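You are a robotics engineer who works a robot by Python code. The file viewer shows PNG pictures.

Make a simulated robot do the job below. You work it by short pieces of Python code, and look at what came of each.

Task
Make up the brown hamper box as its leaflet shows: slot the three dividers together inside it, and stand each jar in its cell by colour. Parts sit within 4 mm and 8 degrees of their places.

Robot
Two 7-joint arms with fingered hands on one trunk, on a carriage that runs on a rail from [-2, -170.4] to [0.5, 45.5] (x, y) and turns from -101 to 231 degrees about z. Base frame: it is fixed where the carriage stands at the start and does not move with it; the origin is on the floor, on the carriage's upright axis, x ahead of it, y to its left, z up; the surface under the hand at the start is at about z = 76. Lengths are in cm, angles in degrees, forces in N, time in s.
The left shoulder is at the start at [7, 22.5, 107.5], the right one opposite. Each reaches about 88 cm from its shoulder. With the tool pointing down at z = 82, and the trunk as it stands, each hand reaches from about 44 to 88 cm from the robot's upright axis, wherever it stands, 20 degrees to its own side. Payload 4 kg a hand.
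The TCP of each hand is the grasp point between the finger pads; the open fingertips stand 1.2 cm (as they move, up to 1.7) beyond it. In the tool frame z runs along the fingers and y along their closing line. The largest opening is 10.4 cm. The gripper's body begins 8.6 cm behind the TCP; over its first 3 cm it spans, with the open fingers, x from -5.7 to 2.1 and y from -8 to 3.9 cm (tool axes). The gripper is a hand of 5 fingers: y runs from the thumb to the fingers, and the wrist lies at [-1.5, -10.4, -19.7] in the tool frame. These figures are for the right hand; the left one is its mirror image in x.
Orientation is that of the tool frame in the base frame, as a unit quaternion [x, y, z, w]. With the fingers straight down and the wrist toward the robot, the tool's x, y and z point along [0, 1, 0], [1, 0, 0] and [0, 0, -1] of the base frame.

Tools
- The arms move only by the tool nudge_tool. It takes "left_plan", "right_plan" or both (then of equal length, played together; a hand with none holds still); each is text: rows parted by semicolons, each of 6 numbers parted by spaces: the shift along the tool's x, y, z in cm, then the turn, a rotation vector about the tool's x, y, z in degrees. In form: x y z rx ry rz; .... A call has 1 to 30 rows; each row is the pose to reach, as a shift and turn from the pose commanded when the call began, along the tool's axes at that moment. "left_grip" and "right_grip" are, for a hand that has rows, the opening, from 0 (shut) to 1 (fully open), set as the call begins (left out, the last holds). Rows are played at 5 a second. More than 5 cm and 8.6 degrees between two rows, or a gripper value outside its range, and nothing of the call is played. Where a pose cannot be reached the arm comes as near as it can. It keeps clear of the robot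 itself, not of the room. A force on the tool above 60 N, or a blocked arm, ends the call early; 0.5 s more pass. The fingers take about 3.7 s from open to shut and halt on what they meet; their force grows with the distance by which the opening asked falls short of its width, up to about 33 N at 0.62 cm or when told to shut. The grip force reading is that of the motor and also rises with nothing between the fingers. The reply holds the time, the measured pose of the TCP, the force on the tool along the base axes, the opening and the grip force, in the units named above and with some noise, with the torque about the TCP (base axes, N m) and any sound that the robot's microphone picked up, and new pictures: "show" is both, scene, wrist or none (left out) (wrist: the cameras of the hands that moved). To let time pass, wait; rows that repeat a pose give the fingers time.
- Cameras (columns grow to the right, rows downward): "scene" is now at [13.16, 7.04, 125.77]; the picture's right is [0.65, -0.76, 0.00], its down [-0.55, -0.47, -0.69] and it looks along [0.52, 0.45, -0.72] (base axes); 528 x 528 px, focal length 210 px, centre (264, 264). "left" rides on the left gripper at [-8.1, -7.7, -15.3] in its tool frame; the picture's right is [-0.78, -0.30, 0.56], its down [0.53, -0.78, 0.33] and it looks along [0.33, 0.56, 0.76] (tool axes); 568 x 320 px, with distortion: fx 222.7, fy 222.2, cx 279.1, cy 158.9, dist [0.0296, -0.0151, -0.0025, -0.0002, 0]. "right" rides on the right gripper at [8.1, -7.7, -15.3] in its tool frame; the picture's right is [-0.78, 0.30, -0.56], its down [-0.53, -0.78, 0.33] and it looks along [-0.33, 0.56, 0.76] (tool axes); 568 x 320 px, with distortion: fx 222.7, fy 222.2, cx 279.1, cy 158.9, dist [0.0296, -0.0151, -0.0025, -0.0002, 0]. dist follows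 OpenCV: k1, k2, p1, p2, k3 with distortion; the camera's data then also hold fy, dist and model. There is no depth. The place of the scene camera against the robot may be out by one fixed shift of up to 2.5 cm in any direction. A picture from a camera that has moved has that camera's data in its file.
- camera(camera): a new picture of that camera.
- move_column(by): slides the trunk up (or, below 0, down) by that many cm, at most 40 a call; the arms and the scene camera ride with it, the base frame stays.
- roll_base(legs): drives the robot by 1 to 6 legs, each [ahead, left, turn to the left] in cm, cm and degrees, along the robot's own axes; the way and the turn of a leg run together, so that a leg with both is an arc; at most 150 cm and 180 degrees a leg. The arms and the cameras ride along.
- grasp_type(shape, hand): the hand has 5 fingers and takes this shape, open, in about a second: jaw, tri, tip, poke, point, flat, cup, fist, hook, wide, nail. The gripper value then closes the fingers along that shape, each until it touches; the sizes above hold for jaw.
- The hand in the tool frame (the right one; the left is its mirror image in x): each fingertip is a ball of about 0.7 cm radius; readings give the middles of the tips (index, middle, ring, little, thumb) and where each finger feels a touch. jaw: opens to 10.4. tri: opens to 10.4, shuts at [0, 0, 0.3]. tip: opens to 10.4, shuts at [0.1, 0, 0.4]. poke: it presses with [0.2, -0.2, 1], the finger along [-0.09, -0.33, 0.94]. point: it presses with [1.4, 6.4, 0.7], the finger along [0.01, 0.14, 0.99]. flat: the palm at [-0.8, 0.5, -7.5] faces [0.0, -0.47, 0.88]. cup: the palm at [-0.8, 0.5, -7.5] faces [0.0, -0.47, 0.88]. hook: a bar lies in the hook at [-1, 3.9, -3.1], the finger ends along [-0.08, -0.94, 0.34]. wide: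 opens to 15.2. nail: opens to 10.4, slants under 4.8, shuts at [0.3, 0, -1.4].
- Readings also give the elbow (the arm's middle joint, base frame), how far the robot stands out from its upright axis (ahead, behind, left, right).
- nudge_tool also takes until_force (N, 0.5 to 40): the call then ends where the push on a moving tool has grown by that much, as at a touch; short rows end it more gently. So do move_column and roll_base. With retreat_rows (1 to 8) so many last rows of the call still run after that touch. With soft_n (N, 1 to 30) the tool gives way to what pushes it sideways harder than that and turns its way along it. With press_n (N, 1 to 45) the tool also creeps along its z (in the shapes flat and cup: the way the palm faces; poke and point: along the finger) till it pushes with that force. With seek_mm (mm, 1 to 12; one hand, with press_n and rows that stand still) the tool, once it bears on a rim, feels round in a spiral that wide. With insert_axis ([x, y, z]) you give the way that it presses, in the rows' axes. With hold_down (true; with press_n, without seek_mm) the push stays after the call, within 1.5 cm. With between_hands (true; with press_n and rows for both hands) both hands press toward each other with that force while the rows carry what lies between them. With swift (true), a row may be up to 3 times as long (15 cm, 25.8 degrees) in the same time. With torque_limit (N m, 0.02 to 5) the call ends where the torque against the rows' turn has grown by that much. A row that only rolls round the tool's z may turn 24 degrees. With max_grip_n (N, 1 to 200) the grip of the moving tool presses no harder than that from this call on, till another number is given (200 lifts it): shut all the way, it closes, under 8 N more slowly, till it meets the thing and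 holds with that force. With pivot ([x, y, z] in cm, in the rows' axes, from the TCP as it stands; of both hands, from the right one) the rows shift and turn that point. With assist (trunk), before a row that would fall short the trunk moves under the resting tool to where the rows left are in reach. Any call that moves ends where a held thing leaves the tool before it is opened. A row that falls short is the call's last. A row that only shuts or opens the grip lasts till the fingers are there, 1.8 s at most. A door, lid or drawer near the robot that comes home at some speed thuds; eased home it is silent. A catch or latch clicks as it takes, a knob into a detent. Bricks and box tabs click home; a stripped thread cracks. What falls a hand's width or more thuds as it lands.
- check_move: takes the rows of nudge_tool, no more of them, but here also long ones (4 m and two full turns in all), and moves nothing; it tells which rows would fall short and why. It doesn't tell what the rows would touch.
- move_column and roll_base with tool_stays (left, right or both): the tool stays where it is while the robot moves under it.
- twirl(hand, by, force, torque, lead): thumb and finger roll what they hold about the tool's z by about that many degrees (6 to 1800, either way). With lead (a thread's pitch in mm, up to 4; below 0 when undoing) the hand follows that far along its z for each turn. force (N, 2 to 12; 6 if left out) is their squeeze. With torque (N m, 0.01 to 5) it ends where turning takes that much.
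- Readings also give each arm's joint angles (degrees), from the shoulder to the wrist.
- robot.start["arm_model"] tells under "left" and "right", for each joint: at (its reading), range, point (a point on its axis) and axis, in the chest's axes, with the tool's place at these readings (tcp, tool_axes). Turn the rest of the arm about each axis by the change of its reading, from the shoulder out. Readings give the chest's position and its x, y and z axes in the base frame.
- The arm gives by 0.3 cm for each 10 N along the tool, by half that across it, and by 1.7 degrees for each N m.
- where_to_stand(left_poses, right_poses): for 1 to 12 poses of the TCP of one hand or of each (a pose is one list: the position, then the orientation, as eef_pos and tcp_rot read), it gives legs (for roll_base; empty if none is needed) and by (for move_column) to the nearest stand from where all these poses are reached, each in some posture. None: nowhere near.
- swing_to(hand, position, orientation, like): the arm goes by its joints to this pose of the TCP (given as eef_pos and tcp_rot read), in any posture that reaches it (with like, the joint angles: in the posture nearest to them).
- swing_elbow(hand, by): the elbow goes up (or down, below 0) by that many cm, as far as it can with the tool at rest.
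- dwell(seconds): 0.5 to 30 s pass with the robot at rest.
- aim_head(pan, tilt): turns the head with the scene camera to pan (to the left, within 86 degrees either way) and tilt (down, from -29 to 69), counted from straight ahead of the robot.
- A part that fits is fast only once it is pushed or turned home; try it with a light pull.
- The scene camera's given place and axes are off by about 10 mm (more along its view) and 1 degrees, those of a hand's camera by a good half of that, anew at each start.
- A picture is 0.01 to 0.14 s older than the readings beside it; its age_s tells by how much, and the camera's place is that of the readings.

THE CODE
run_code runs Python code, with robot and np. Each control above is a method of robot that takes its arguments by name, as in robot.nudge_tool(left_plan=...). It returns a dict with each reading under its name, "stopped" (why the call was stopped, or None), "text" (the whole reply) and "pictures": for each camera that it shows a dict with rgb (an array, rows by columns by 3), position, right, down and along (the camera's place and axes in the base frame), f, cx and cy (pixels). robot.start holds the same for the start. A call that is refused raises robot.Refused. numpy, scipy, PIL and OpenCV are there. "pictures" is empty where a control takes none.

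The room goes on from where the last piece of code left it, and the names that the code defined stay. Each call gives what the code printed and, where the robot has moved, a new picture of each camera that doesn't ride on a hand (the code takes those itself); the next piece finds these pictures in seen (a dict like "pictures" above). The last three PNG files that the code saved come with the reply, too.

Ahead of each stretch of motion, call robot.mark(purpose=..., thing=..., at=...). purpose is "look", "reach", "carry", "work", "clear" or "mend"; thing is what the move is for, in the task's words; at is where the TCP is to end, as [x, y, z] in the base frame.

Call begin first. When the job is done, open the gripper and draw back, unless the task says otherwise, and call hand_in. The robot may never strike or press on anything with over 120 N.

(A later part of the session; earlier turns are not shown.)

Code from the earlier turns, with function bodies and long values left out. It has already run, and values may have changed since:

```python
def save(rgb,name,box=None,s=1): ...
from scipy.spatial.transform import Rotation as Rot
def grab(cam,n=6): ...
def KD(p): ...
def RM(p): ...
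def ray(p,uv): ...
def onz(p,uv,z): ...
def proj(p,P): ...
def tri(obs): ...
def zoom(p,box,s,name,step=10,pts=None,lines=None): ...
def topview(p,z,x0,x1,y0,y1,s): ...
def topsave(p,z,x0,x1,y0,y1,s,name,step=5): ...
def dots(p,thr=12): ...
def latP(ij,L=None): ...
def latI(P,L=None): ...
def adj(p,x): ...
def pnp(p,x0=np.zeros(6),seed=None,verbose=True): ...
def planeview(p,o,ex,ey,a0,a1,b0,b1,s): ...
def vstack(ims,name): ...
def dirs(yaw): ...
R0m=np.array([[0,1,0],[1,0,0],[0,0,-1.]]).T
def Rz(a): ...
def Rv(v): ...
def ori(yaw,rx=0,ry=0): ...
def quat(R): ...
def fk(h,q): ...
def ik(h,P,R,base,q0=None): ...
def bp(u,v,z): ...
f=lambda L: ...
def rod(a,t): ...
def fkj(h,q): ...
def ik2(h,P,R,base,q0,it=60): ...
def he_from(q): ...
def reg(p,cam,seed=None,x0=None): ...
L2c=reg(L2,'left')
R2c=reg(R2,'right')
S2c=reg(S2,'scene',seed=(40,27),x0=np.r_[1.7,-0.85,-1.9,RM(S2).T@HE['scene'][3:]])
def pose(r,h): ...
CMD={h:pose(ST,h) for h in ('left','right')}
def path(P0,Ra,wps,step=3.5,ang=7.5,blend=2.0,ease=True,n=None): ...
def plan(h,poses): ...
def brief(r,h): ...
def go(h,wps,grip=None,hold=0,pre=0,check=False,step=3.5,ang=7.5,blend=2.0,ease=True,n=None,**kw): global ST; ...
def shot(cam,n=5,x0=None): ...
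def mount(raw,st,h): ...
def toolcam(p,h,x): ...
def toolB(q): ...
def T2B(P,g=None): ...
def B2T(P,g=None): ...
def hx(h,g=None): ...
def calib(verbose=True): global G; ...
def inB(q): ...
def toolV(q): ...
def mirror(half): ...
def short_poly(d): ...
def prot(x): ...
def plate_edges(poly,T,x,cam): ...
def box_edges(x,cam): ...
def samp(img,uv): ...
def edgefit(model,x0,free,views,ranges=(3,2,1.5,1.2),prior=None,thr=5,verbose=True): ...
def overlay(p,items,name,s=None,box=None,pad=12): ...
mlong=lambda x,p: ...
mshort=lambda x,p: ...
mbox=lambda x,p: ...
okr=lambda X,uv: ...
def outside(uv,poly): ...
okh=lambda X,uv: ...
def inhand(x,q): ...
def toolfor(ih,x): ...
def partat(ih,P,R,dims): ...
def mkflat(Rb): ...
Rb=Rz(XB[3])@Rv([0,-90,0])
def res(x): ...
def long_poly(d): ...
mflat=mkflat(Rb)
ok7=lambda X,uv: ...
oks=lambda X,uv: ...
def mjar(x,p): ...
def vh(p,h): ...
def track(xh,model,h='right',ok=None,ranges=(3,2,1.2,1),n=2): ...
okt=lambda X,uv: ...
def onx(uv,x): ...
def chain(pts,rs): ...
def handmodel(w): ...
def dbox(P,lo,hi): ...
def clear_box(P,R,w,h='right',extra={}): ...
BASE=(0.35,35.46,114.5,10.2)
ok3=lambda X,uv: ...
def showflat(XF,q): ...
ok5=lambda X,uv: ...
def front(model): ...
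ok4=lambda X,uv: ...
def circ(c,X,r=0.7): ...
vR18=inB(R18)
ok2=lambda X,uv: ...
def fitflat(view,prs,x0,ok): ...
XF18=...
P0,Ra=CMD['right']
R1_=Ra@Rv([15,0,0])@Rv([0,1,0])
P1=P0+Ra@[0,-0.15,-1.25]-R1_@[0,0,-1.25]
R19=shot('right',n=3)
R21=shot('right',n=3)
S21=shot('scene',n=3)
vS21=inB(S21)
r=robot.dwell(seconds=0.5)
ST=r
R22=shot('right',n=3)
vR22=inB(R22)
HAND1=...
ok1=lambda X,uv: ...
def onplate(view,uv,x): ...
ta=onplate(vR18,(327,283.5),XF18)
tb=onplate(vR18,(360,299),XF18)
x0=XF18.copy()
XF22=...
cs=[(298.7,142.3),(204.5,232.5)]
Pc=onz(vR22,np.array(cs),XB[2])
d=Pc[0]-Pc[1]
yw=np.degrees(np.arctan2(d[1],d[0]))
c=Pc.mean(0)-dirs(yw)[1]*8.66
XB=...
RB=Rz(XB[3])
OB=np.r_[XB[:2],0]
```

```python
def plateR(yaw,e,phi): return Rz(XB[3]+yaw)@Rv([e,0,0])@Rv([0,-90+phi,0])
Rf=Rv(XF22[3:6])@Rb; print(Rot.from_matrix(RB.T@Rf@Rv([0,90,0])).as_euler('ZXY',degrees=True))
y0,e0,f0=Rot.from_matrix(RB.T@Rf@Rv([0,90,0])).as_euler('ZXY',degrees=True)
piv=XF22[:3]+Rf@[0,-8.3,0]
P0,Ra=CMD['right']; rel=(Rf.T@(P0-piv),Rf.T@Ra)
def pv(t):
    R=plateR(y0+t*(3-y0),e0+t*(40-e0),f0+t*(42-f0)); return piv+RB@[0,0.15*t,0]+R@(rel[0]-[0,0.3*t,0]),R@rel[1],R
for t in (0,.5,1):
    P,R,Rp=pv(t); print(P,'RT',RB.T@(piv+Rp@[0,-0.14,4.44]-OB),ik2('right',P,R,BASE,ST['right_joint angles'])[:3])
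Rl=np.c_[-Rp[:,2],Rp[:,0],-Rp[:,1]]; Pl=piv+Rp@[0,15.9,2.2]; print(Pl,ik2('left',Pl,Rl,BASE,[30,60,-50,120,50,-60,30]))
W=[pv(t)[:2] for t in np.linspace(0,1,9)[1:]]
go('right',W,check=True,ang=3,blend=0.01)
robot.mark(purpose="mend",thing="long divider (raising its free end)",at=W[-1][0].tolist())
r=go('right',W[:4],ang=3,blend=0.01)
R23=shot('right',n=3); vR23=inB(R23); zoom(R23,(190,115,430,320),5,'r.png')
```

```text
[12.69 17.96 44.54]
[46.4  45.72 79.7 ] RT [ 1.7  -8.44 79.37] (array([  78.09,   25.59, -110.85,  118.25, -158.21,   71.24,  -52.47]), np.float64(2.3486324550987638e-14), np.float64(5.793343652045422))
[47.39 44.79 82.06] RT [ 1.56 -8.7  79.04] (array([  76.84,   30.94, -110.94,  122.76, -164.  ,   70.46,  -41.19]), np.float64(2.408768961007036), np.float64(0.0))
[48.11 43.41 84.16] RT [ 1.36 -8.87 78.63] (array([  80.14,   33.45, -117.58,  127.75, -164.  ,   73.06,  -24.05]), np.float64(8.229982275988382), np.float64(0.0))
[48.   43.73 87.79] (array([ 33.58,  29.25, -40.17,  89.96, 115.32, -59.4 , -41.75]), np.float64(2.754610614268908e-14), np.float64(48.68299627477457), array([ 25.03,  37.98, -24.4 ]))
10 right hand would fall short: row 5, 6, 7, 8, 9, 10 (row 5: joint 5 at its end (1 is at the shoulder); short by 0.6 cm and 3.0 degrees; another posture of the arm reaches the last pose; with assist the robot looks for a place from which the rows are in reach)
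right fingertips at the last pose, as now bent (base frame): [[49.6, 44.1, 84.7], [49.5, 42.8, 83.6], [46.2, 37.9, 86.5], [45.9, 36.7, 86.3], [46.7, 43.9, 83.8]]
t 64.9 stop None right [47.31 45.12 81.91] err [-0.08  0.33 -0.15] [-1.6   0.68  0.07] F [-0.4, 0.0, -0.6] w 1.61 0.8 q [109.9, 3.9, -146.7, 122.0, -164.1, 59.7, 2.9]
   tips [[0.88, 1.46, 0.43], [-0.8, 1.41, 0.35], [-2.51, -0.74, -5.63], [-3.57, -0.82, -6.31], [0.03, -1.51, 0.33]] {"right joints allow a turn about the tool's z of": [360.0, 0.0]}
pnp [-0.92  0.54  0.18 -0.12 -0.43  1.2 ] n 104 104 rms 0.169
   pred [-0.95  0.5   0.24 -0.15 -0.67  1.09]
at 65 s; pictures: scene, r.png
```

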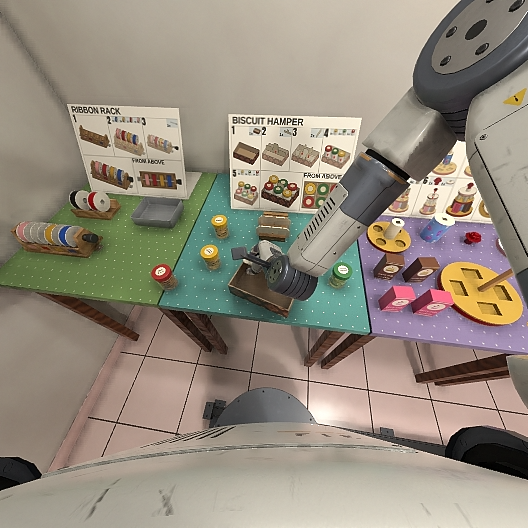

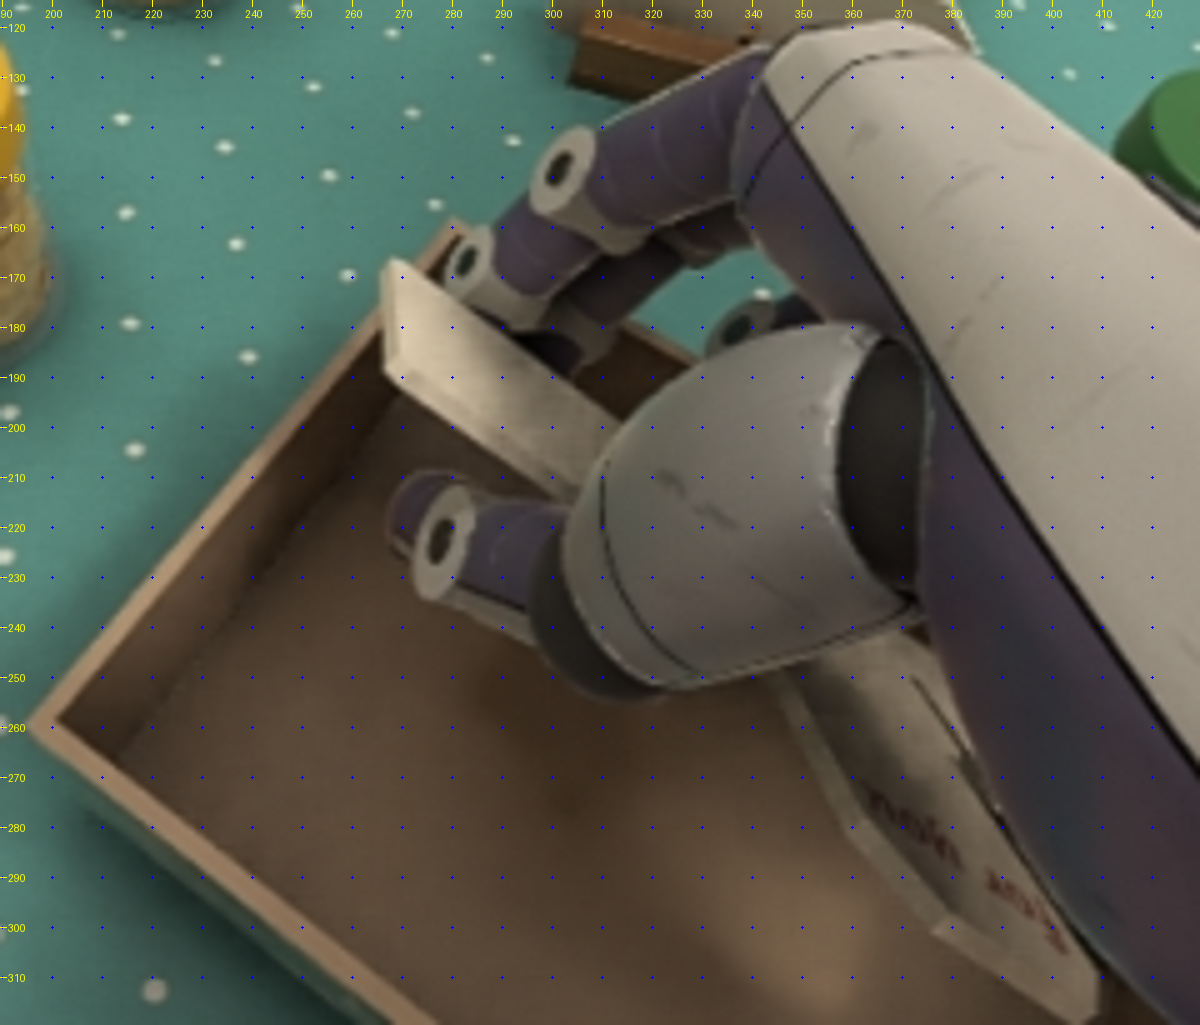

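```python
def carryflat(XF,qa,qb):
    Pa,Ra=toolV(qa);Pb,Rb_=toolV(qb); D=Rb_@Ra.T; x=XF.copy(); x[:3]=Pb+D@(XF[:3]-Pa); x[3:6]=np.degrees(Rot.from_matrix(D@Rv(XF[3:6])).as_rotvec()); return x
XF23=fitflat(vR23,[((8.44,0),(269.5,165.5)),((8.44,4.44),(270,187.5)),((-2,8.05),(409,309)),((-2.87,2.15),(372,250)),(ta,(363,274)),(tb,(399,301)),((1.2,8.84),(379,297.5))],carryflat(XF22,R22,R23),ok1)
showflat(XF23,R23)
overlay(vR23,[(mflat,XF23),(mbox,XB)],'r.png',box=(190,115,430,320),s=5)
Rf=Rv(XF23[3:6])@Rb; print(Rf)
vL2,vR2,vS2=inB(L2c),inB(R2c),inB(S2c)
JAR=dict(redL=tri([(vL2,(441.5,133)),(vR2,(12,218.5))])[0],yelN=T2B([49.67,57.81,83.14]),yelF=tri([(vL2,(448.5,18)),(vR2,(197,163.5))])[0],grnF=T2B([57.95,30.98,83.15]),redR=T2B([61.91,20.18,83.26]),grnN=T2B([48.08,20.79,83.11])); print(JAR)
def bodyS(h,w):
    S=sum(handmodel(w).values(),[])+chain([(0,0.5,-9),(-0.5,-6,-14.5)],[2.5,3.5])+chain([(-3.3,0.5,-9),(-2.5,-6,-14.5)],[2.5,3.5])+[np.r_[-1.5,-10.4,-19.7,6]]+chain([(8.1,-8.2,-16,),(2,-8,-16.5)],[2.5,1.2])
    S=np.array(S); S[:,0]*=1 if h=='right' else -1; return S
def world(h,P,R,w): S=bodyS(h,w); return np.c_[P+S[:,:3]@R.T,S[:,3]]
def jarclear(S,skip=()):
    return {k:round(float((np.hypot(np.maximum(0,np.linalg.norm(S[:,:2]-J[:2],axis=1)-2.45),np.maximum(0,S[:,2]-J[2]))-S[:,3]).min()),2) for k,J in JAR.items() if k not in skip}
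SR=world('right',*toolV(R23),1.6)
for rho in (15,25,35):
    Rl=np.c_[-Rf[:,2],Rf[:,0],-Rf[:,1]]@Rv([0,rho,0])@Rv([-4,0,0]); Pl=XF23[:3]+Rf@[0,7.15,2.4]-Rl@[0,0,0.35]
    SL=world('left',Pl,Rl,1.8)
    D=np.linalg.norm(SL[:,None,:3]-SR[None,:,:3],axis=2)-SL[:,None,3]-SR[None,:,3]
    print(rho,Pl,Rl[:,2],'hands',D.min().round(2),np.unravel_index(D.argmin(),D.shape),jarclear(SL),'low',(SL[:,2]-SL[:,3]).min(),ik2('left',Pl,Rl,BASE,[30,60,-50,120,50,-60,30]))
```

```text
[48.18 39.77 80.18 34.18 33.91 18.31] [-0.52  0.13  0.45 -0.14 -0.38  1.26  0.36  0.24 -0.24 -0.08  0.21 -1.77
  0.12  0.36]
fit [48.17 39.94 80.31 34.65 34.05 19.23  8.44  4.44  0.34  2.02  8.84  2.87
  0.15  0.35  0.5   2.15  0.25] sd [0.01 0.02 0.02 0.1  0.1  0.17] [(172, 0.09)]
LB [ 2.19  8.18 84.31] [ 3.04  1.59 -0.75]
LT [-0.83  6.15 86.88] [ 3.45 -1.68 -3.74]
RB [ 5.16 -6.37 76.32] [-13.75   0.18  -1.51]
RT [ 2.14 -8.39 78.89] [-13.34  -3.1   -4.49]
tabR [-1.46 -4.51 84.04] [-6.6  -5.25 -6.65]
idx [ 2.52  6.56 83.42] [ 1.17  1.44 -0.84]
mid [ 2.82  5.09 82.61] [-0.52  1.29 -0.91]
th [-0.35  3.8  85.58] [ 0.73 -1.91 -3.86]
[[ 0.61  0.1  -0.79]
 [-0.43  0.87 -0.22]
 [ 0.66  0.47  0.58]]
{'redL': array([42.21, 68.85, 83.22]), 'yelN': array([50.48, 57.67, 83.25]), 'yelF': array([63.77, 57.79, 82.64]), 'grnF': array([58.56, 30.34, 83.26]), 'redR': array([62.45, 19.33, 83.37]), 'grnN': array([48.42, 20.11, 83.22])}
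15 [46.97 45.95 85.28] [ 0.15 -0.82 -0.56] hands 0.6 (np.int64(30), np.int64(33)) {'redL': -0.69, 'yelN': 2.82, 'yelF': 12.06, 'grnF': 15.05, 'redR': 26.42, 'grnN': 21.64} low 82.31237372528075 (array([ 12.66,  30.18, -27.74, 101.3 , 112.5 , -42.54, -51.57]), np.float64(1.0960985925007203e-12), np.float64(42.701617990590094), array([ 15.27,  38.78, -28.75]))
25 [46.92 45.92 85.31] [ 0.28 -0.73 -0.63] hands 0.61 (np.int64(30), np.int64(33)) {'redL': 1.95, 'yelN': 4.54, 'yelF': 13.43, 'grnF': 15.18, 'redR': 26.39, 'grnN': 21.51} low 83.24580191400752 (array([ 12.98,  36.47, -34.3 , 108.64, 105.52, -28.12, -48.49]), np.float64(3.390980281708032e-11), np.float64(35.357294269373284), array([ 14.9 ,  41.8 , -26.93]))
35 [46.87 45.88 85.32] [ 0.41 -0.62 -0.67] hands 0.61 (np.int64(30), np.int64(33)) {'redL': 4.83, 'yelN': 5.64, 'yelF': 14.47, 'grnF': 15.12, 'redR': 26.27, 'grnN': 21.39} low 83.24281145721281 (array([ 29.69,  49.72, -61.85, 115.  ,  46.54,  -1.52,  13.88]), np.float64(5.544964912411867e-12), np.float64(29.002321713965912), array([ 19.37,  47.29, -19.81]))
at 65 s; pictures: r.png
```

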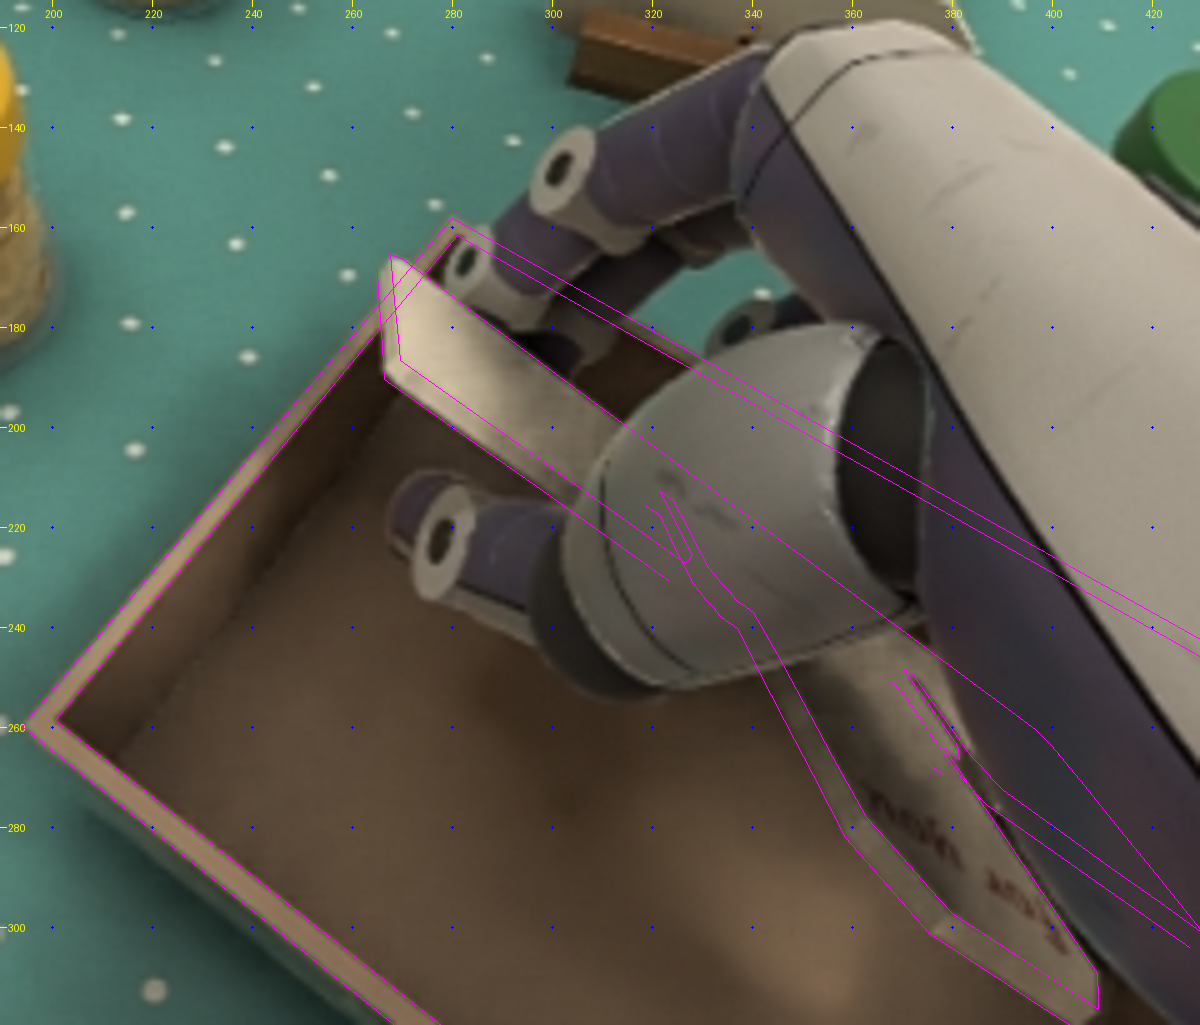

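```python
rho=33
Rl=np.c_[-Rf[:,2],Rf[:,0],-Rf[:,1]]@Rv([0,rho,0])@Rv([-4,0,0]); Pl=XF23[:3]+Rf@[0,7.05,2.55]-Rl@[0,0,0.35]
def handgap(SL,SR):
    D=np.linalg.norm(SL[:,None,:3]-SR[None,:,:3],axis=2)-SL[:,None,3]-SR[None,:,3]; return round(float(D.min()),2),round(float(D[70:,:].min()),2),round(float(D[:,70:].min()),2)
W=[(Pl-10*Rl[:,2]+[0,2,1],Rl),(Pl-4*Rl[:,2],Rl,2)]
for P,R in path(*CMD['left'],W+[(Pl,Rl)]):
    SL=world('left',P,R,2); print(P,handgap(SL,SR),min(jarclear(SL).values()))
go('left',W+[(Pl,Rl,1)],check=True)
```

```text
[ 31.4   84.49 107.87] (37.19, 37.19, 37.19) 27.9
[ 32.52  81.54 106.42] (33.96, 35.28, 33.96) 25.2
[ 33.64  78.6  104.98] (30.61, 33.36, 30.61) 22.73
[ 34.75  75.66 103.53] (27.31, 30.58, 27.31) 20.55
[ 35.87  72.71 102.09] (24.07, 27.66, 24.07) 18.48
[ 36.99  69.77 100.64] (20.91, 24.76, 20.91) 16.38
[38.11 66.82 99.2 ] (17.86, 21.87, 17.86) 14.62
[39.23 63.88 97.75] (14.97, 19.03, 14.97) 13.24
[40.35 60.93 96.31] (12.3, 16.25, 12.3) 12.43
[41.47 57.99 94.87] (9.9, 13.57, 9.9) 12.13
[42.5  55.28 93.45] (8.1, 11.22, 8.1) 10.36
[43.29 53.22 92.14] (7.13, 9.49, 7.13) 9.23
[43.88 51.72 90.9 ] (6.63, 8.27, 6.63) 8.53
[44.45 50.27 89.67] (5.37, 7.3, 5.37) 8.17
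[45.13 48.72 88.29] (3.64, 6.58, 3.64) 6.83
[46.09 46.88 86.51] (1.88, 6.39, 1.91) 5.26
[46.75 45.76 85.36] (0.47, 6.32, 1.09) 4.4
20 every row is in reach
left fingertips at the last pose, as now bent (base frame): [[49.8, 43.0, 89.5], [51.1, 44.0, 89.1], [52.2, 45.4, 89.1], [52.4, 47.7, 89.8], [43.3, 48.0, 81.1]]
at 65 s; pictures: scene
```

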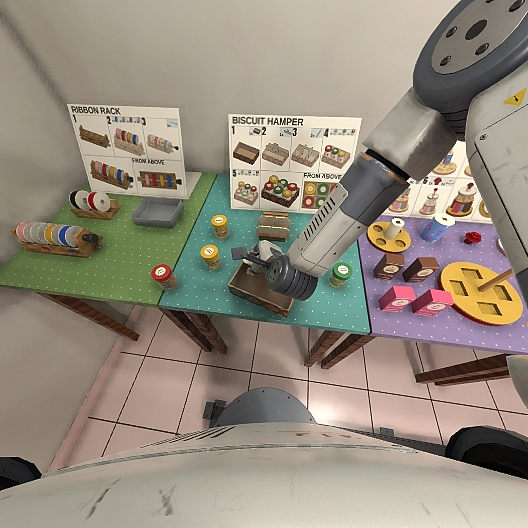

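```python
robot.mark(purpose="mend",thing="long divider (pinching its free end)",at=Pl.tolist())
r=robot.grasp_type(shape='tri',hand='left')
r=go('left',W,grip=0.18)
L24=shot('left',n=3); vL24=inB(L24); R24=shot('right',n=3); vR24=inB(R24)
print(toolV(L24)[0],CMD['left'][0],toolV(R24)[0]-toolV(R23)[0])
overlay(vL24,[(mflat,XF23),(mbox,XB)],'l.png',pad=30)
overlay(vR24,[(mflat,XF23),(mbox,XB)],'r.png',box=(150,100,430,320),s=4)
```

```text
t 69.6 stop None left [45.11 48.28 88.06] err [-0.11 -0.05  0.05] [ 0.04 -0.13  0.4 ] F [0.1, 0.0, 0.7] w 1.79 0.0 q [0.4, 27.1, -15.2, 119.9, 81.1, -40.2, -35.8]
   tips [[-0.84, 1.61, 0.44], [0.87, 1.73, 0.37], [2.55, -0.72, -5.65], [3.57, -0.86, -6.18], [-0.03, -1.81, 0.29]] {"left joints allow a turn about the tool's z of": [290.0, -60.0]}
pnp [-0.38  0.37  0.31  0.19 -0.09  0.08] n 36 36 rms 0.157
   pred [-0.38 -0.08 -0.43 -0.05  0.27 -0.19]
pnp [-0.93  0.57  0.18 -0.13 -0.45  1.2 ] n 66 66 rms 0.165
   pred [-0.92  0.54  0.18 -0.12 -0.43  1.2 ]
[45.   48.45 88.12] [45.22 48.33 88.01] [ 0.04 -0.02 -0.03]
at 70 s; pictures: scene, l.png, r.png
```

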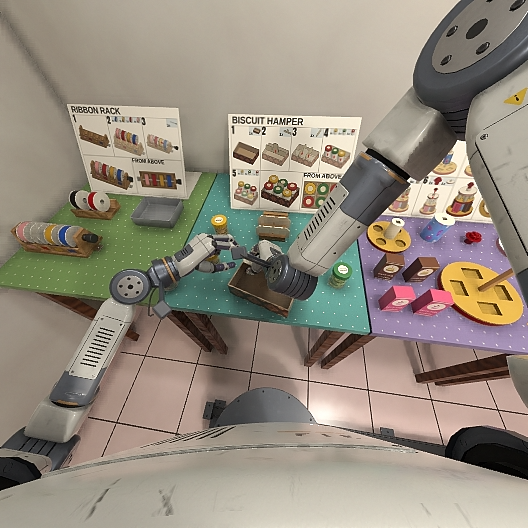

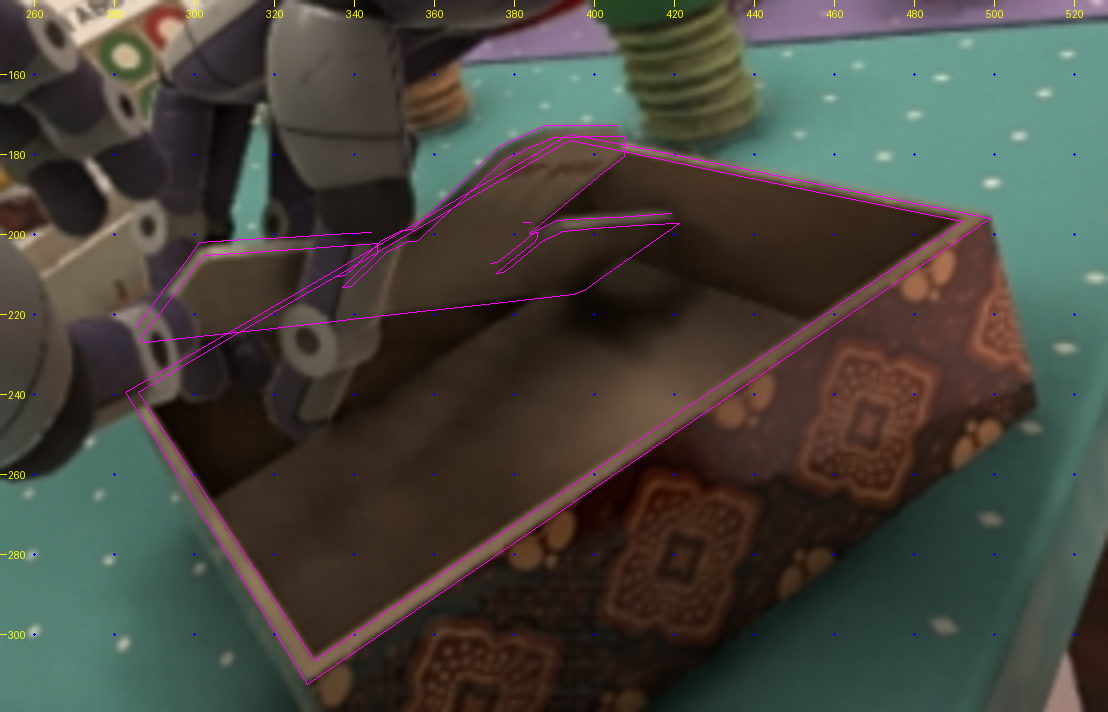

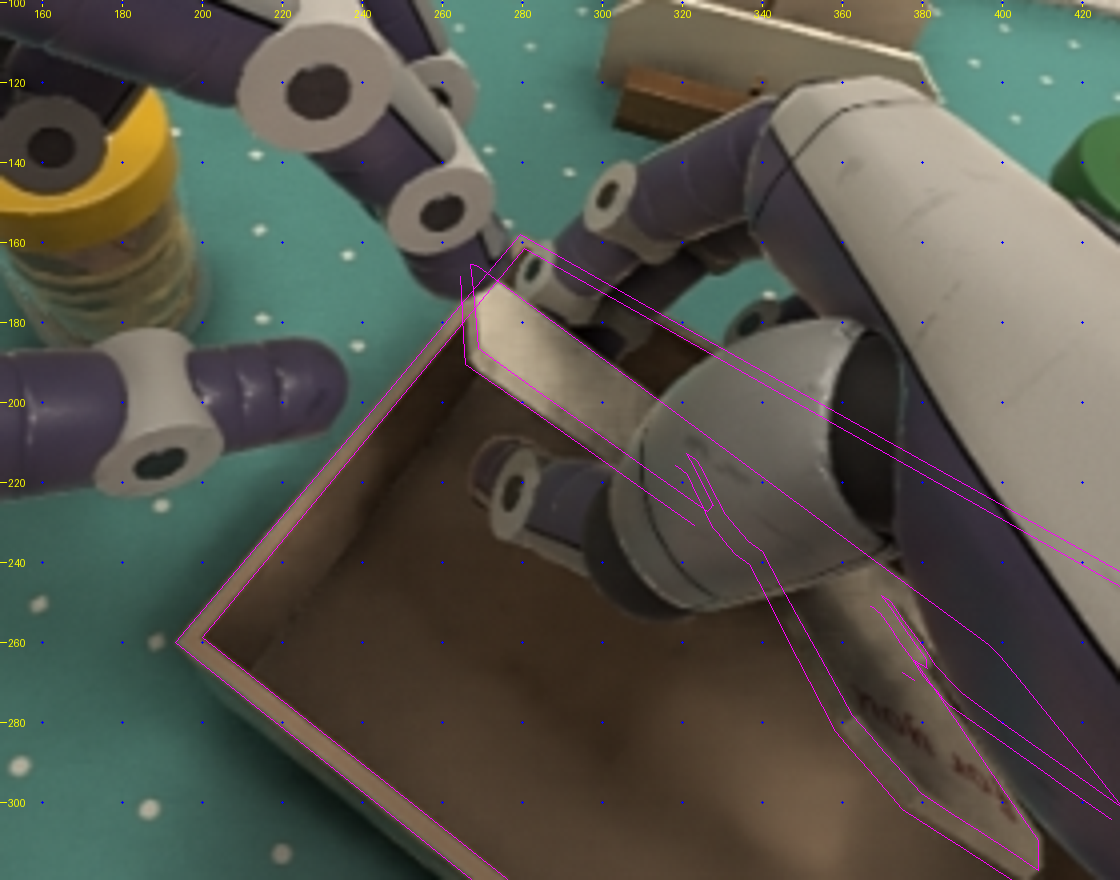

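```python
calib(False)
Pl2=Pl+[0.1,-0.03,-0.05]
r=go('left',[(Pl2,Rl,0.5)],until_force=3)
L25=shot('left',n=3); vL25=inB(L25); R25=shot('right',n=3); vR25=inB(R25)
Pv,Rv_=toolV(L25); tips=(Pv+np.array(r['left_fingertips'])[[0,1,4]]@Rv_.T-XF23[:3])@Rf; print('tips in divider frame (n,s,h)',tips)
overlay(vL25,[(mflat,XF23)],'a.png',pad=30)
if not r['stopped'] and abs(tips[:2,0].mean()+tips[2,0])<0.7:
    r=go('left',[(Pl2,Rl)],grip=0,hold=3)
    r=robot.dwell(seconds=0.5); ST=r; brief(r,'left'); brief(r,'right')
    L26=shot('left',n=3); vL26=inB(L26); R26=shot('right',n=3); vR26=inB(R26)
    overlay(vL26,[(mflat,XF23),(mbox,XB)],'l.png',pad=30)
    overlay(vR26,[(mflat,XF23),(mbox,XB)],'r.png',box=(150,100,430,320),s=4)
```

```text
scale 1.0152 [-0.69  0.61 -0.41 -0.  ] R [ 0.51 -0.42 -0.37 -0.25 -0.13 -0.67] L [ 0.14  0.3  -0.65  0.16 -0.27  0.6 ]
t 72.1 stop None left [46.84 45.78 85.42] err [-0.01  0.05  0.11] [-0.06 -0.17  0.4 ] F [0.2, -0.6, -0.1] w 1.79 0.0 q [1.9, 22.5, -18.9, 114.4, 79.2, -38.8, -39.8]
   tips [[-0.84, 1.61, 0.44], [0.87, 1.73, 0.37], [2.55, -0.72, -5.65], [3.57, -0.86, -6.18], [-0.03, -1.81, 0.29]] {"left joints allow a turn about the tool's z of": [290.0, -50.0]}
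pnp [-0.37  0.41  0.31  0.25 -0.15  0.24] n 32 32 rms 0.173
   pred [-0.38  0.37  0.31  0.19 -0.09  0.08]
pnp [-0.93  0.57  0.18 -0.13 -0.44  1.2 ] n 53 53 rms 0.166
   pred [-0.93  0.57  0.18 -0.13 -0.45  1.2 ]
tips in divider frame (n,s,h) [[ 1.55  6.77  3.34]
 [ 1.66  7.77  1.96]
 [-1.87  7.13  2.62]]
t 73.9 stop None left [46.85 45.78 85.43] err [-0.    0.05  0.12] [-0.01  0.01  0.45] F [0.3, -0.1, 1.7] w 0.0 32.8 q [1.8, 22.4, -18.9, 114.5, 79.1, -38.7, -39.7]
   tips [[-0.93, 0.49, 0.41], [0.94, 0.49, 0.31], [2.36, -0.76, -6.24], [3.61, -0.84, -6.79], [-0.07, -0.67, 0.19]] {'left_mean force': [0.17, -0.12, 0.24], 'left_touch': [[-0.83, 0.03, 0.35], [0.9, 0.01, 0.31], None, None, [-0.03, -0.2, 0.31]], 'right_mean force': [-0.11, 0.2, -0.06], 'right_touch': [[1.02, 1.52, -0.94], None, None, None, [0.04, -1.98, -3.79]], "left joints allow a turn about the tool's z of": [290.0, -50.0]}
t 74.4 stop None left [46.84 45.78 85.43] err [-0.01  0.05  0.12] [-0.01  0.01  0.45] F [0.1, -0.1, 0.3] w 0.0 32.5 q [1.8, 22.4, -18.9, 114.5, 79.1, -38.7, -39.7]
   tips [[-0.93, 0.49, 0.41], [0.88, 0.46, 0.33], [2.48, -0.57, -6.52], [3.64, -0.7, -7.06], [-0.07, -0.67, 0.19]] {'left_mean force': [-0.33, -0.27, 0.23], 'left_touch': [[-0.87, 0.03, 0.42], [0.9, 0.17, 0.32], None, None, [0.06, -0.22, 0.3]], 'right_mean force': [-0.52, 0.06, -0.14], 'right_touch': [[1.0, 1.51, -1.0], None, None, None, [0.09, -1.98, -3.81]]}
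t 74.4 stop None right [47.36 45.1  81.92] err [-0.03  0.31 -0.14] [-1.6   0.68  0.07] F [0.0, 1.3, 0.0] w 0.85 0.7 q [109.8, 3.8, -146.6, 122.0, -163.9, 59.8, 2.8]
   tips [[0.88, 1.33, 0.47], [-0.84, 1.05, 0.29], [-2.51, -0.74, -5.63], [-3.57, -0.82, -6.31], [0.04, -1.23, 0.31]] {'left_mean force': [-0.33, -0.27, 0.23], 'left_touch': [[-0.87, 0.03, 0.42], [0.9, 0.17, 0.32], None, None, [0.06, -0.22, 0.3]], 'right_mean force': [-0.52, 0.06, -0.14], 'right_touch': [[1.0, 1.51, -1.0], None, None, None, [0.09, -1.98, -3.81]]}
pnp [-0.36  0.42  0.31  0.25 -0.15  0.24] n 34 34 rms 0.163
   pred [-0.37  0.41  0.31  0.25 -0.15  0.24]
pnp [-0.93  0.56  0.19 -0.12 -0.43  1.21] n 56 56 rms 0.169
   pred [-0.93  0.57  0.18 -0.13 -0.44  1.2 ]
at 74 s; pictures: scene, a.png, l.png, r.png
```

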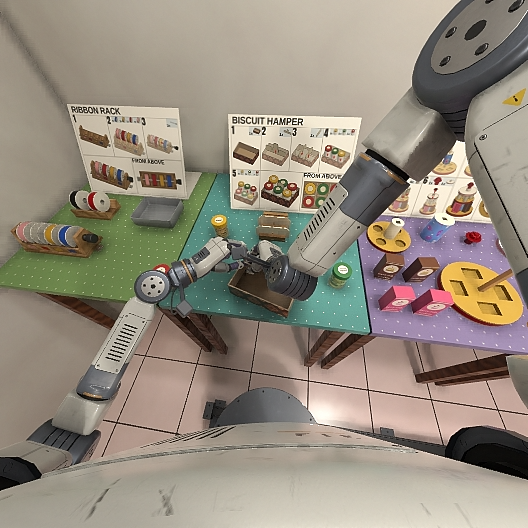

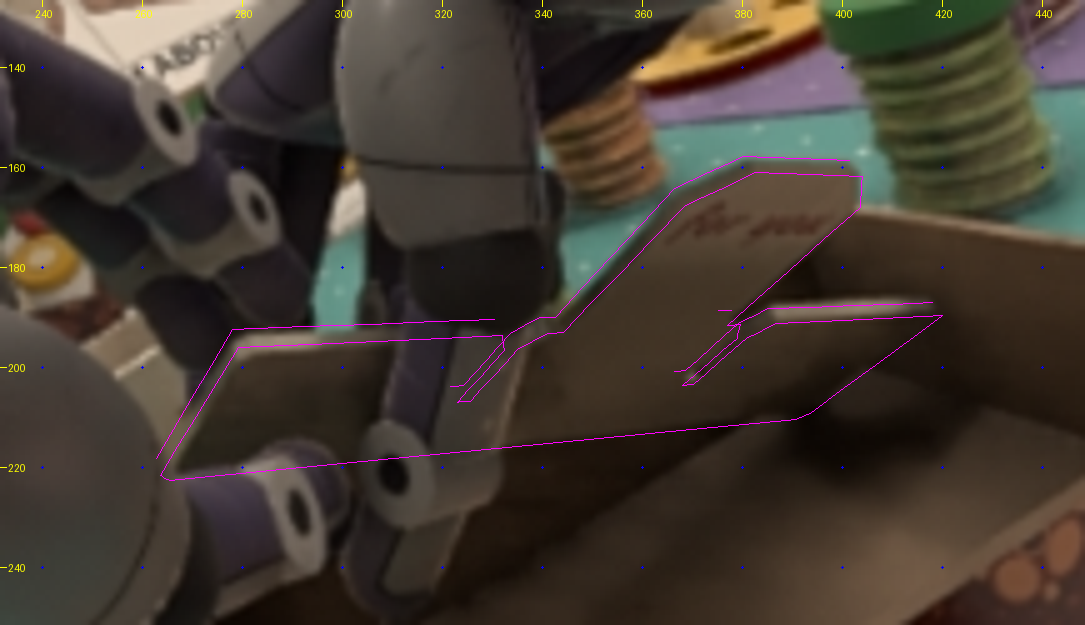

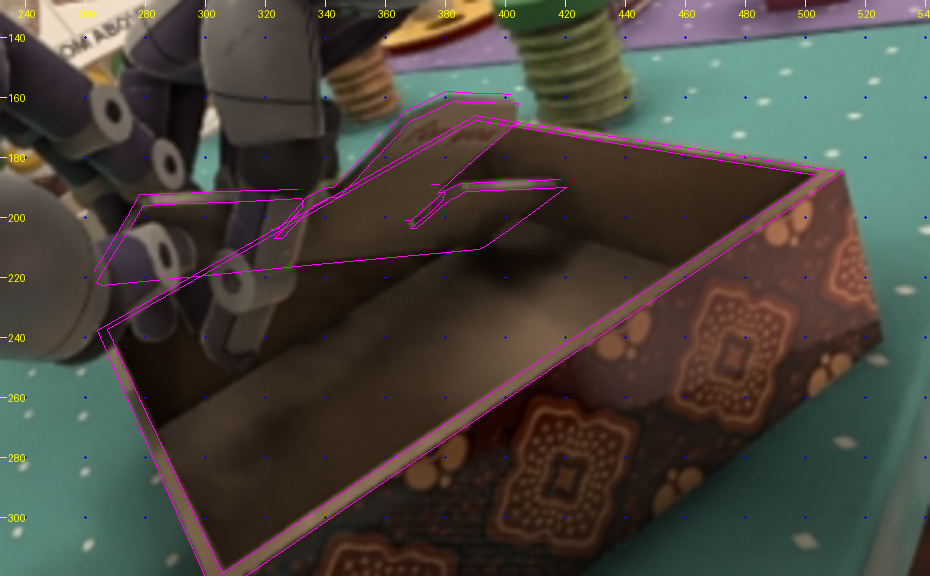

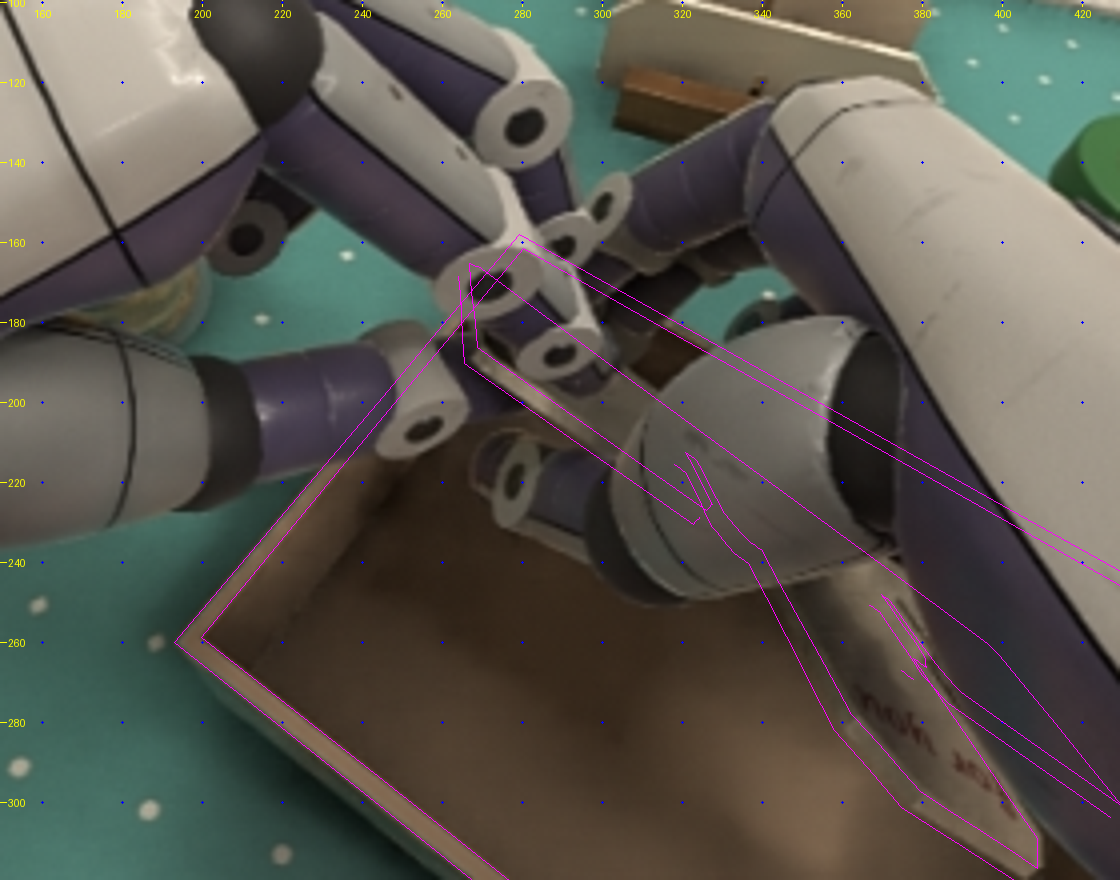

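```python
Pm,Rm=pose(ST,'right')
print(clear_box(Pm,Rm,5.0))
W=[(Pm+Rm@[0,-0.2,-2.5],Rm@Rv([1,-1,0]),1.2),(Pm+Rm@[0,-0.4,-6],Rm@Rv([5,-3,0]),1.5),(Pm+Rm@[0,1,-11],Rm@Rv([10,-8,0]),2.5),(np.array([55,28,101.]),ori(10),3)]
go('right',W,check=True,blend=1)
SL=world('left',*pose(ST,'left'),0)
for P,R in path(*CMD['right'],W,blend=1): print(P,handgap(SL,world('right',P,R,5)))
XF26=edgefit(mflat,XF23,range(6),[(vR26,lambda X,uv:ok1(X,uv)&(uv[:,0]>340)),(vL26,lambda X,uv:(uv[:,0]>345)|((uv[:,0]>280)&(uv[:,0]<303)&(uv[:,1]<199)))],ranges=(2,1.5,1))
def flat2x(XF): return np.r_[XF[:3],Rot.from_matrix(Rv(XF[3:6])@Rb).as_euler('xyz',degrees=True),XF[6:]]
IHL=inhand(flat2x(XF26),L26); DL=XF26[6:].copy(); print(partat(IHL,np.zeros(3),R0m,DL)[:6])
for roll in (0,15,25):
  for yaw in (XB[3],0):
    x=np.r_[47,41,85,roll,0,yaw]; P,R=toolfor(IHL,x); Rr=prot(x)@R0m@Rv([-5,0,0]); Pr=x[:3]+prot(x)@[0,0,8]
    print(roll,yaw,P,handgap(world('left',P,R,0),world('right',Pr,Rr,2)),min(jarclear(world('left',P,R,0)).values()),ik2('left',P,R,BASE,ST['left_joint angles'])[:3],ik2('right',Pr,Rr,BASE,[96,15,-105,117,-117,99,-47])[:3])
```

```text
{'index': ('L', 1.05), 'middle': ('far', 0.22), 'thumb': ('L', 2.97), 'ring': ('far', 2.35)}
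13 every row is in reach
right fingertips at the last pose, as now bent (base frame): [[56.3, 30.0, 100.8], [56.3, 28.3, 101.1], [55.0, 26.5, 107.2], [55.1, 25.4, 107.8], [53.9, 28.6, 101.1]]
[47.28 44.54 82.58] (2.21, 6.78, 2.72)
[47.05 44.04 83.64] (1.58, 6.69, 3.49)
[46.84 43.39 84.82] (1.28, 6.87, 4.47)
[46.64 42.65 86.08] (1.49, 6.96, 5.62)
[46.63 41.76 87.58] (2.19, 7.16, 7.08)
[47.07 40.54 89.63] (3.9, 7.72, 9.17)
[47.73 39.12 91.62] (5.91, 9.02, 11.43)
[49.   37.15 93.35] (8.28, 11.29, 13.95)
[50.33 35.12 95.05] (10.89, 13.85, 16.49)
[51.67 33.08 96.75] (13.65, 16.54, 19.02)
[53.   31.05 98.45] (16.51, 19.31, 21.51)
[ 54.33  29.02 100.15] (19.41, 22.16, 23.62)
[ 55.  28. 101.] (20.88, 23.59, 24.38)
fit [48.38 39.8  80.33 34.2  32.8  19.57  8.44  4.44  0.34  2.02  8.84  2.87
  0.15  0.35  0.5   2.15  0.25] sd [0.01 0.01 0.01 0.04 0.06 0.14] [(157, 0.15), (221, 0.13)]
[-0.32 -1.74 -7.95 56.97  3.18 -1.03]
0 -18.200518663517887 [49.23 48.28 87.88] (4.47, 4.47, 4.47) 3.5 (array([ 34.8 ,  41.56, -44.77, 101.93,  94.46, -45.65,  21.47]), np.float64(3.0071807908794674e-11), np.float64(42.068323753319504)) (array([ 113.47,    9.46, -116.46,  117.99, -109.57,   89.63,  -43.09]), np.float64(1.8365793959915423e-14), np.float64(25.372536903569966))
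0 0 [46.85 48.62 87.88] (4.47, 4.47, 4.47) 3.06 (array([ 21.72,  45.59, -39.3 , 118.98,  59.15, -37.1 ,  57.75]), np.float64(2.654960411250436e-10), np.float64(25.016374999759734)) (array([ 109.04,   18.12, -113.18,  124.15, -122.45,   85.43,  -58.8 ]), np.float64(1.6694191794728086e-14), np.float64(19.854668631942474))
15 -18.200518663517887 [48.92 47.33 89.75] (4.47, 4.47, 4.47) 6.98 (array([ 45.45,  43.91, -53.53, 110.48,  75.94, -48.65,  37.94]), np.float64(6.674791631129715e-12), np.float64(33.521991587399)) (array([ 109.64,   20.29, -116.46,  130.47, -125.82,   88.33,  -30.69]), np.float64(2.5611272253332304e-14), np.float64(13.527761019428254))
15 0 [46.85 47.61 89.75] (4.47, 4.47, 4.47) 6.66 (array([ 35.12,  45.12, -48.18, 124.93,  45.33, -53.45,  70.3 ]), np.float64(3.4456596242439945e-11), np.float64(19.073397059445995)) (array([  98.8 ,   33.83, -107.55,  132.99, -137.9 ,   81.63,  -56.39]), np.float64(9.755812427509778e-15), np.float64(11.014241798527792))
25 -18.200518663517887 [48.63 46.45 90.83] (4.47, 4.47, 4.47) 9.32 (array([ 53.19,  43.16, -59.76, 115.11,  65.19, -54.17,  47.26]), np.float64(9.017260093941799e-12), np.float64(28.889330011464466)) (array([ 104.12,   27.92, -116.83,  137.13, -139.91,   88.93,  -24.75]), np.float64(2.5701765107025183e-14), np.float64(6.871519690680486))
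25 0 [46.85 46.69 90.83] (4.47, 4.47, 4.47) 9.01 (array([ 47.62,  43.35, -58.27, 127.01,  40.95, -64.02,  76.38]), np.float64(2.078410086918484e-11), np.float64(16.989071014836256)) (array([  85.25,   44.65,  -98.53,  136.93, -148.83,   77.47,  -59.01]), np.float64(1.8628514035275892e-14), np.float64(7.072011444838665))
at 74 s; pictures: scene
```

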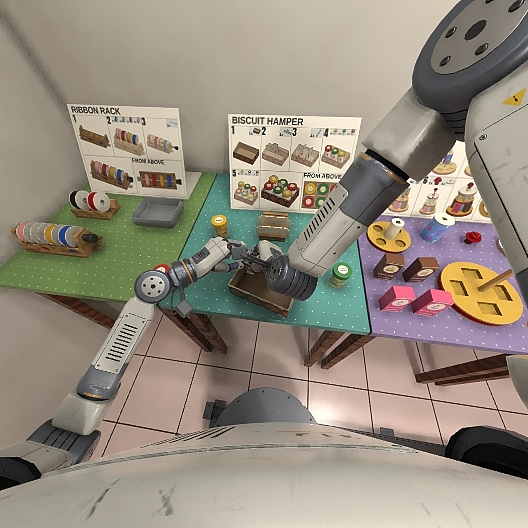

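```python
W[-1]=(np.array([51,31,99.]),ori(-12,ry=12),3)
robot.mark(purpose="mend",thing="long divider (right hand lets go)",at=W[-1][0].tolist())
r=go('right',[(Pm,Rm)],grip=0.47,hold=1)
if r['right_gripper_width']>4.5:
    r=go('right',W,blend=1)
brief(r,'left')
L27=shot('left',n=3); vL27=inB(L27); R27=shot('right',n=3); vR27=inB(R27)
overlay(vL27,[(mflat,XF26),(mbox,XB)],'l.png',pad=30)
overlay(vR27,[(mflat,XF26),(mbox,XB)],'r.png',pad=30)
```

```text
t 75.3 stop None right [47.34 45.4  81.87] err [-0.02  0.3  -0.05] [-1.5   0.42 -0.19] F [0.1, 0.2, 0.5] w 4.08 0.1 q [109.7, 3.6, -145.3, 121.3, -161.0, 59.5, -0.2]
   tips [[0.89, 3.19, 0.41], [-0.76, 2.96, 0.41], [-2.46, -0.67, -5.62], [-3.64, -0.75, -6.29], [-0.07, -3.08, 0.26]] {'left_touch': [[-0.92, -0.09, 0.43], [0.92, 0.07, 0.3], None, None, [-0.03, -0.31, 0.32]], "right joints allow a turn about the tool's z of": [360.0, 0.0]}
t 75.3 stop None left [46.82 45.78 85.41] err [-0.03  0.05  0.1 ] [-0.06 -0.12  0.49] F [0.4, -0.2, 0.4] w 0.0 32.8 q [1.8, 22.5, -18.9, 114.4, 79.3, -38.7, -39.9]
   tips [[-0.93, 0.49, 0.41], [0.88, 0.46, 0.33], [2.48, -0.54, -6.54], [3.69, -0.51, -6.96], [-0.07, -0.67, 0.19]] {'left_touch': [[-0.92, -0.09, 0.43], [0.92, 0.07, 0.3], None, None, [-0.03, -0.31, 0.32]], "right joints allow a turn about the tool's z of": [360.0, 0.0]}
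pnp [-0.36  0.43  0.32  0.25 -0.13  0.22] n 35 35 rms 0.169
   pred [-0.36  0.42  0.31  0.25 -0.15  0.24]
pnp [-0.91  0.58  0.18 -0.2  -0.58  1.19] n 56 56 rms 0.18
   pred [-0.93  0.57  0.18 -0.11 -0.4   1.22]
at 75 s; pictures: scene, l.png, r.png
```

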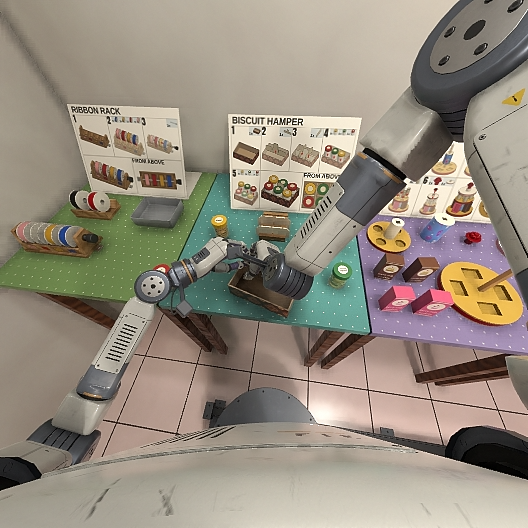

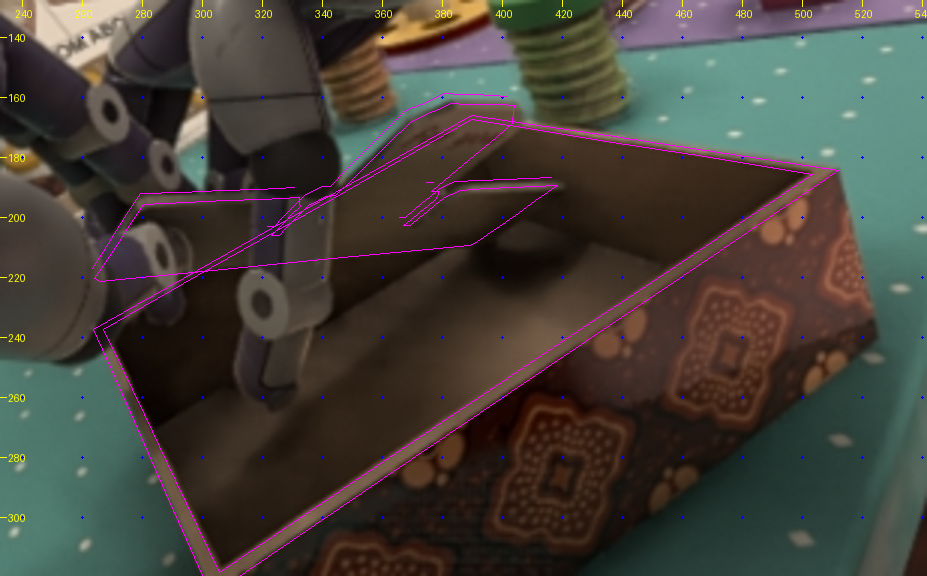

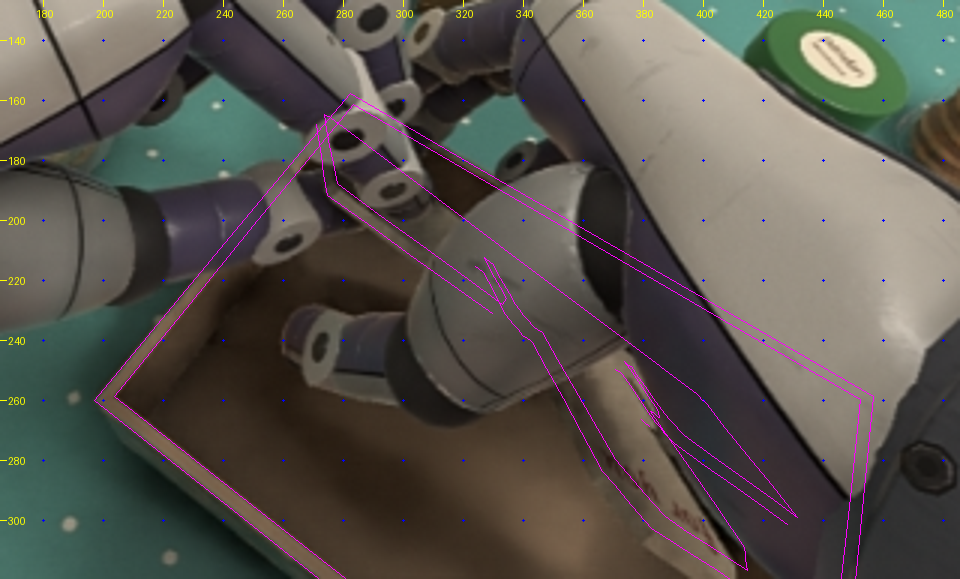

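```python
CMD['right']=pose(ST,'right')
r=go('right',W,blend=1,pre=1)
brief(r,'left')
L27=shot('left',n=3); vL27=inB(L27); R27=shot('right',n=3); vR27=inB(R27)
overlay(vL27,[(mflat,XF26),(mbox,XB)],'l.png',pad=30)
overlay(vR27,[(mflat,XF26),(mbox,XB)],'r.png',pad=30)
```

```text
t 78.6 stop None right [51.15 31.05 99.16] err [0.15 0.05 0.16] [-0.4   0.13  0.26] F [0.3, -0.8, -0.4] w 4.73 0.1 q [128.3, 39.4, -125.0, 129.7, -113.5, 68.1, -59.8]
   tips [[0.88, 3.14, 0.42], [-0.79, 3.06, 0.43], [-2.46, -0.67, -5.62], [-3.64, -0.75, -6.29], [0.04, -3.23, 0.23]] {'left_touch': [[-0.86, -0.07, 0.43], [0.89, 0.06, 0.23], None, None, [-0.07, -0.23, 0.31]], "right joints allow a turn about the tool's z of": [270.0, -60.0]}
t 78.6 stop None left [46.85 45.79 85.41] err [-0.    0.06  0.1 ] [-0.06 -0.12  0.49] F [0.8, -0.7, -0.2] w 0.0 33.6 q [1.9, 22.5, -18.9, 114.4, 79.3, -38.7, -39.9]
   tips [[-0.84, 0.36, 0.53], [0.93, 0.47, 0.41], [2.49, -0.34, -6.47], [3.69, -0.51, -6.96], [-0.07, -0.67, 0.19]] {'left_touch': [[-0.86, -0.07, 0.43], [0.89, 0.06, 0.23], None, None, [-0.07, -0.23, 0.31]], "right joints allow a turn about the tool's z of": [270.0, -60.0]}
pnp [-0.36  0.42  0.32  0.26 -0.12  0.23] n 38 38 rms 0.166
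   pred [-0.36  0.43  0.32  0.25 -0.13  0.22]
pnp [-0.81  0.92 -0.04 -0.22 -0.37  1.32] n 111 111 rms 0.128
   pred [-0.8   0.75  0.07 -0.14 -0.18  1.32]
at 79 s; pictures: scene, l.png, r.png
```

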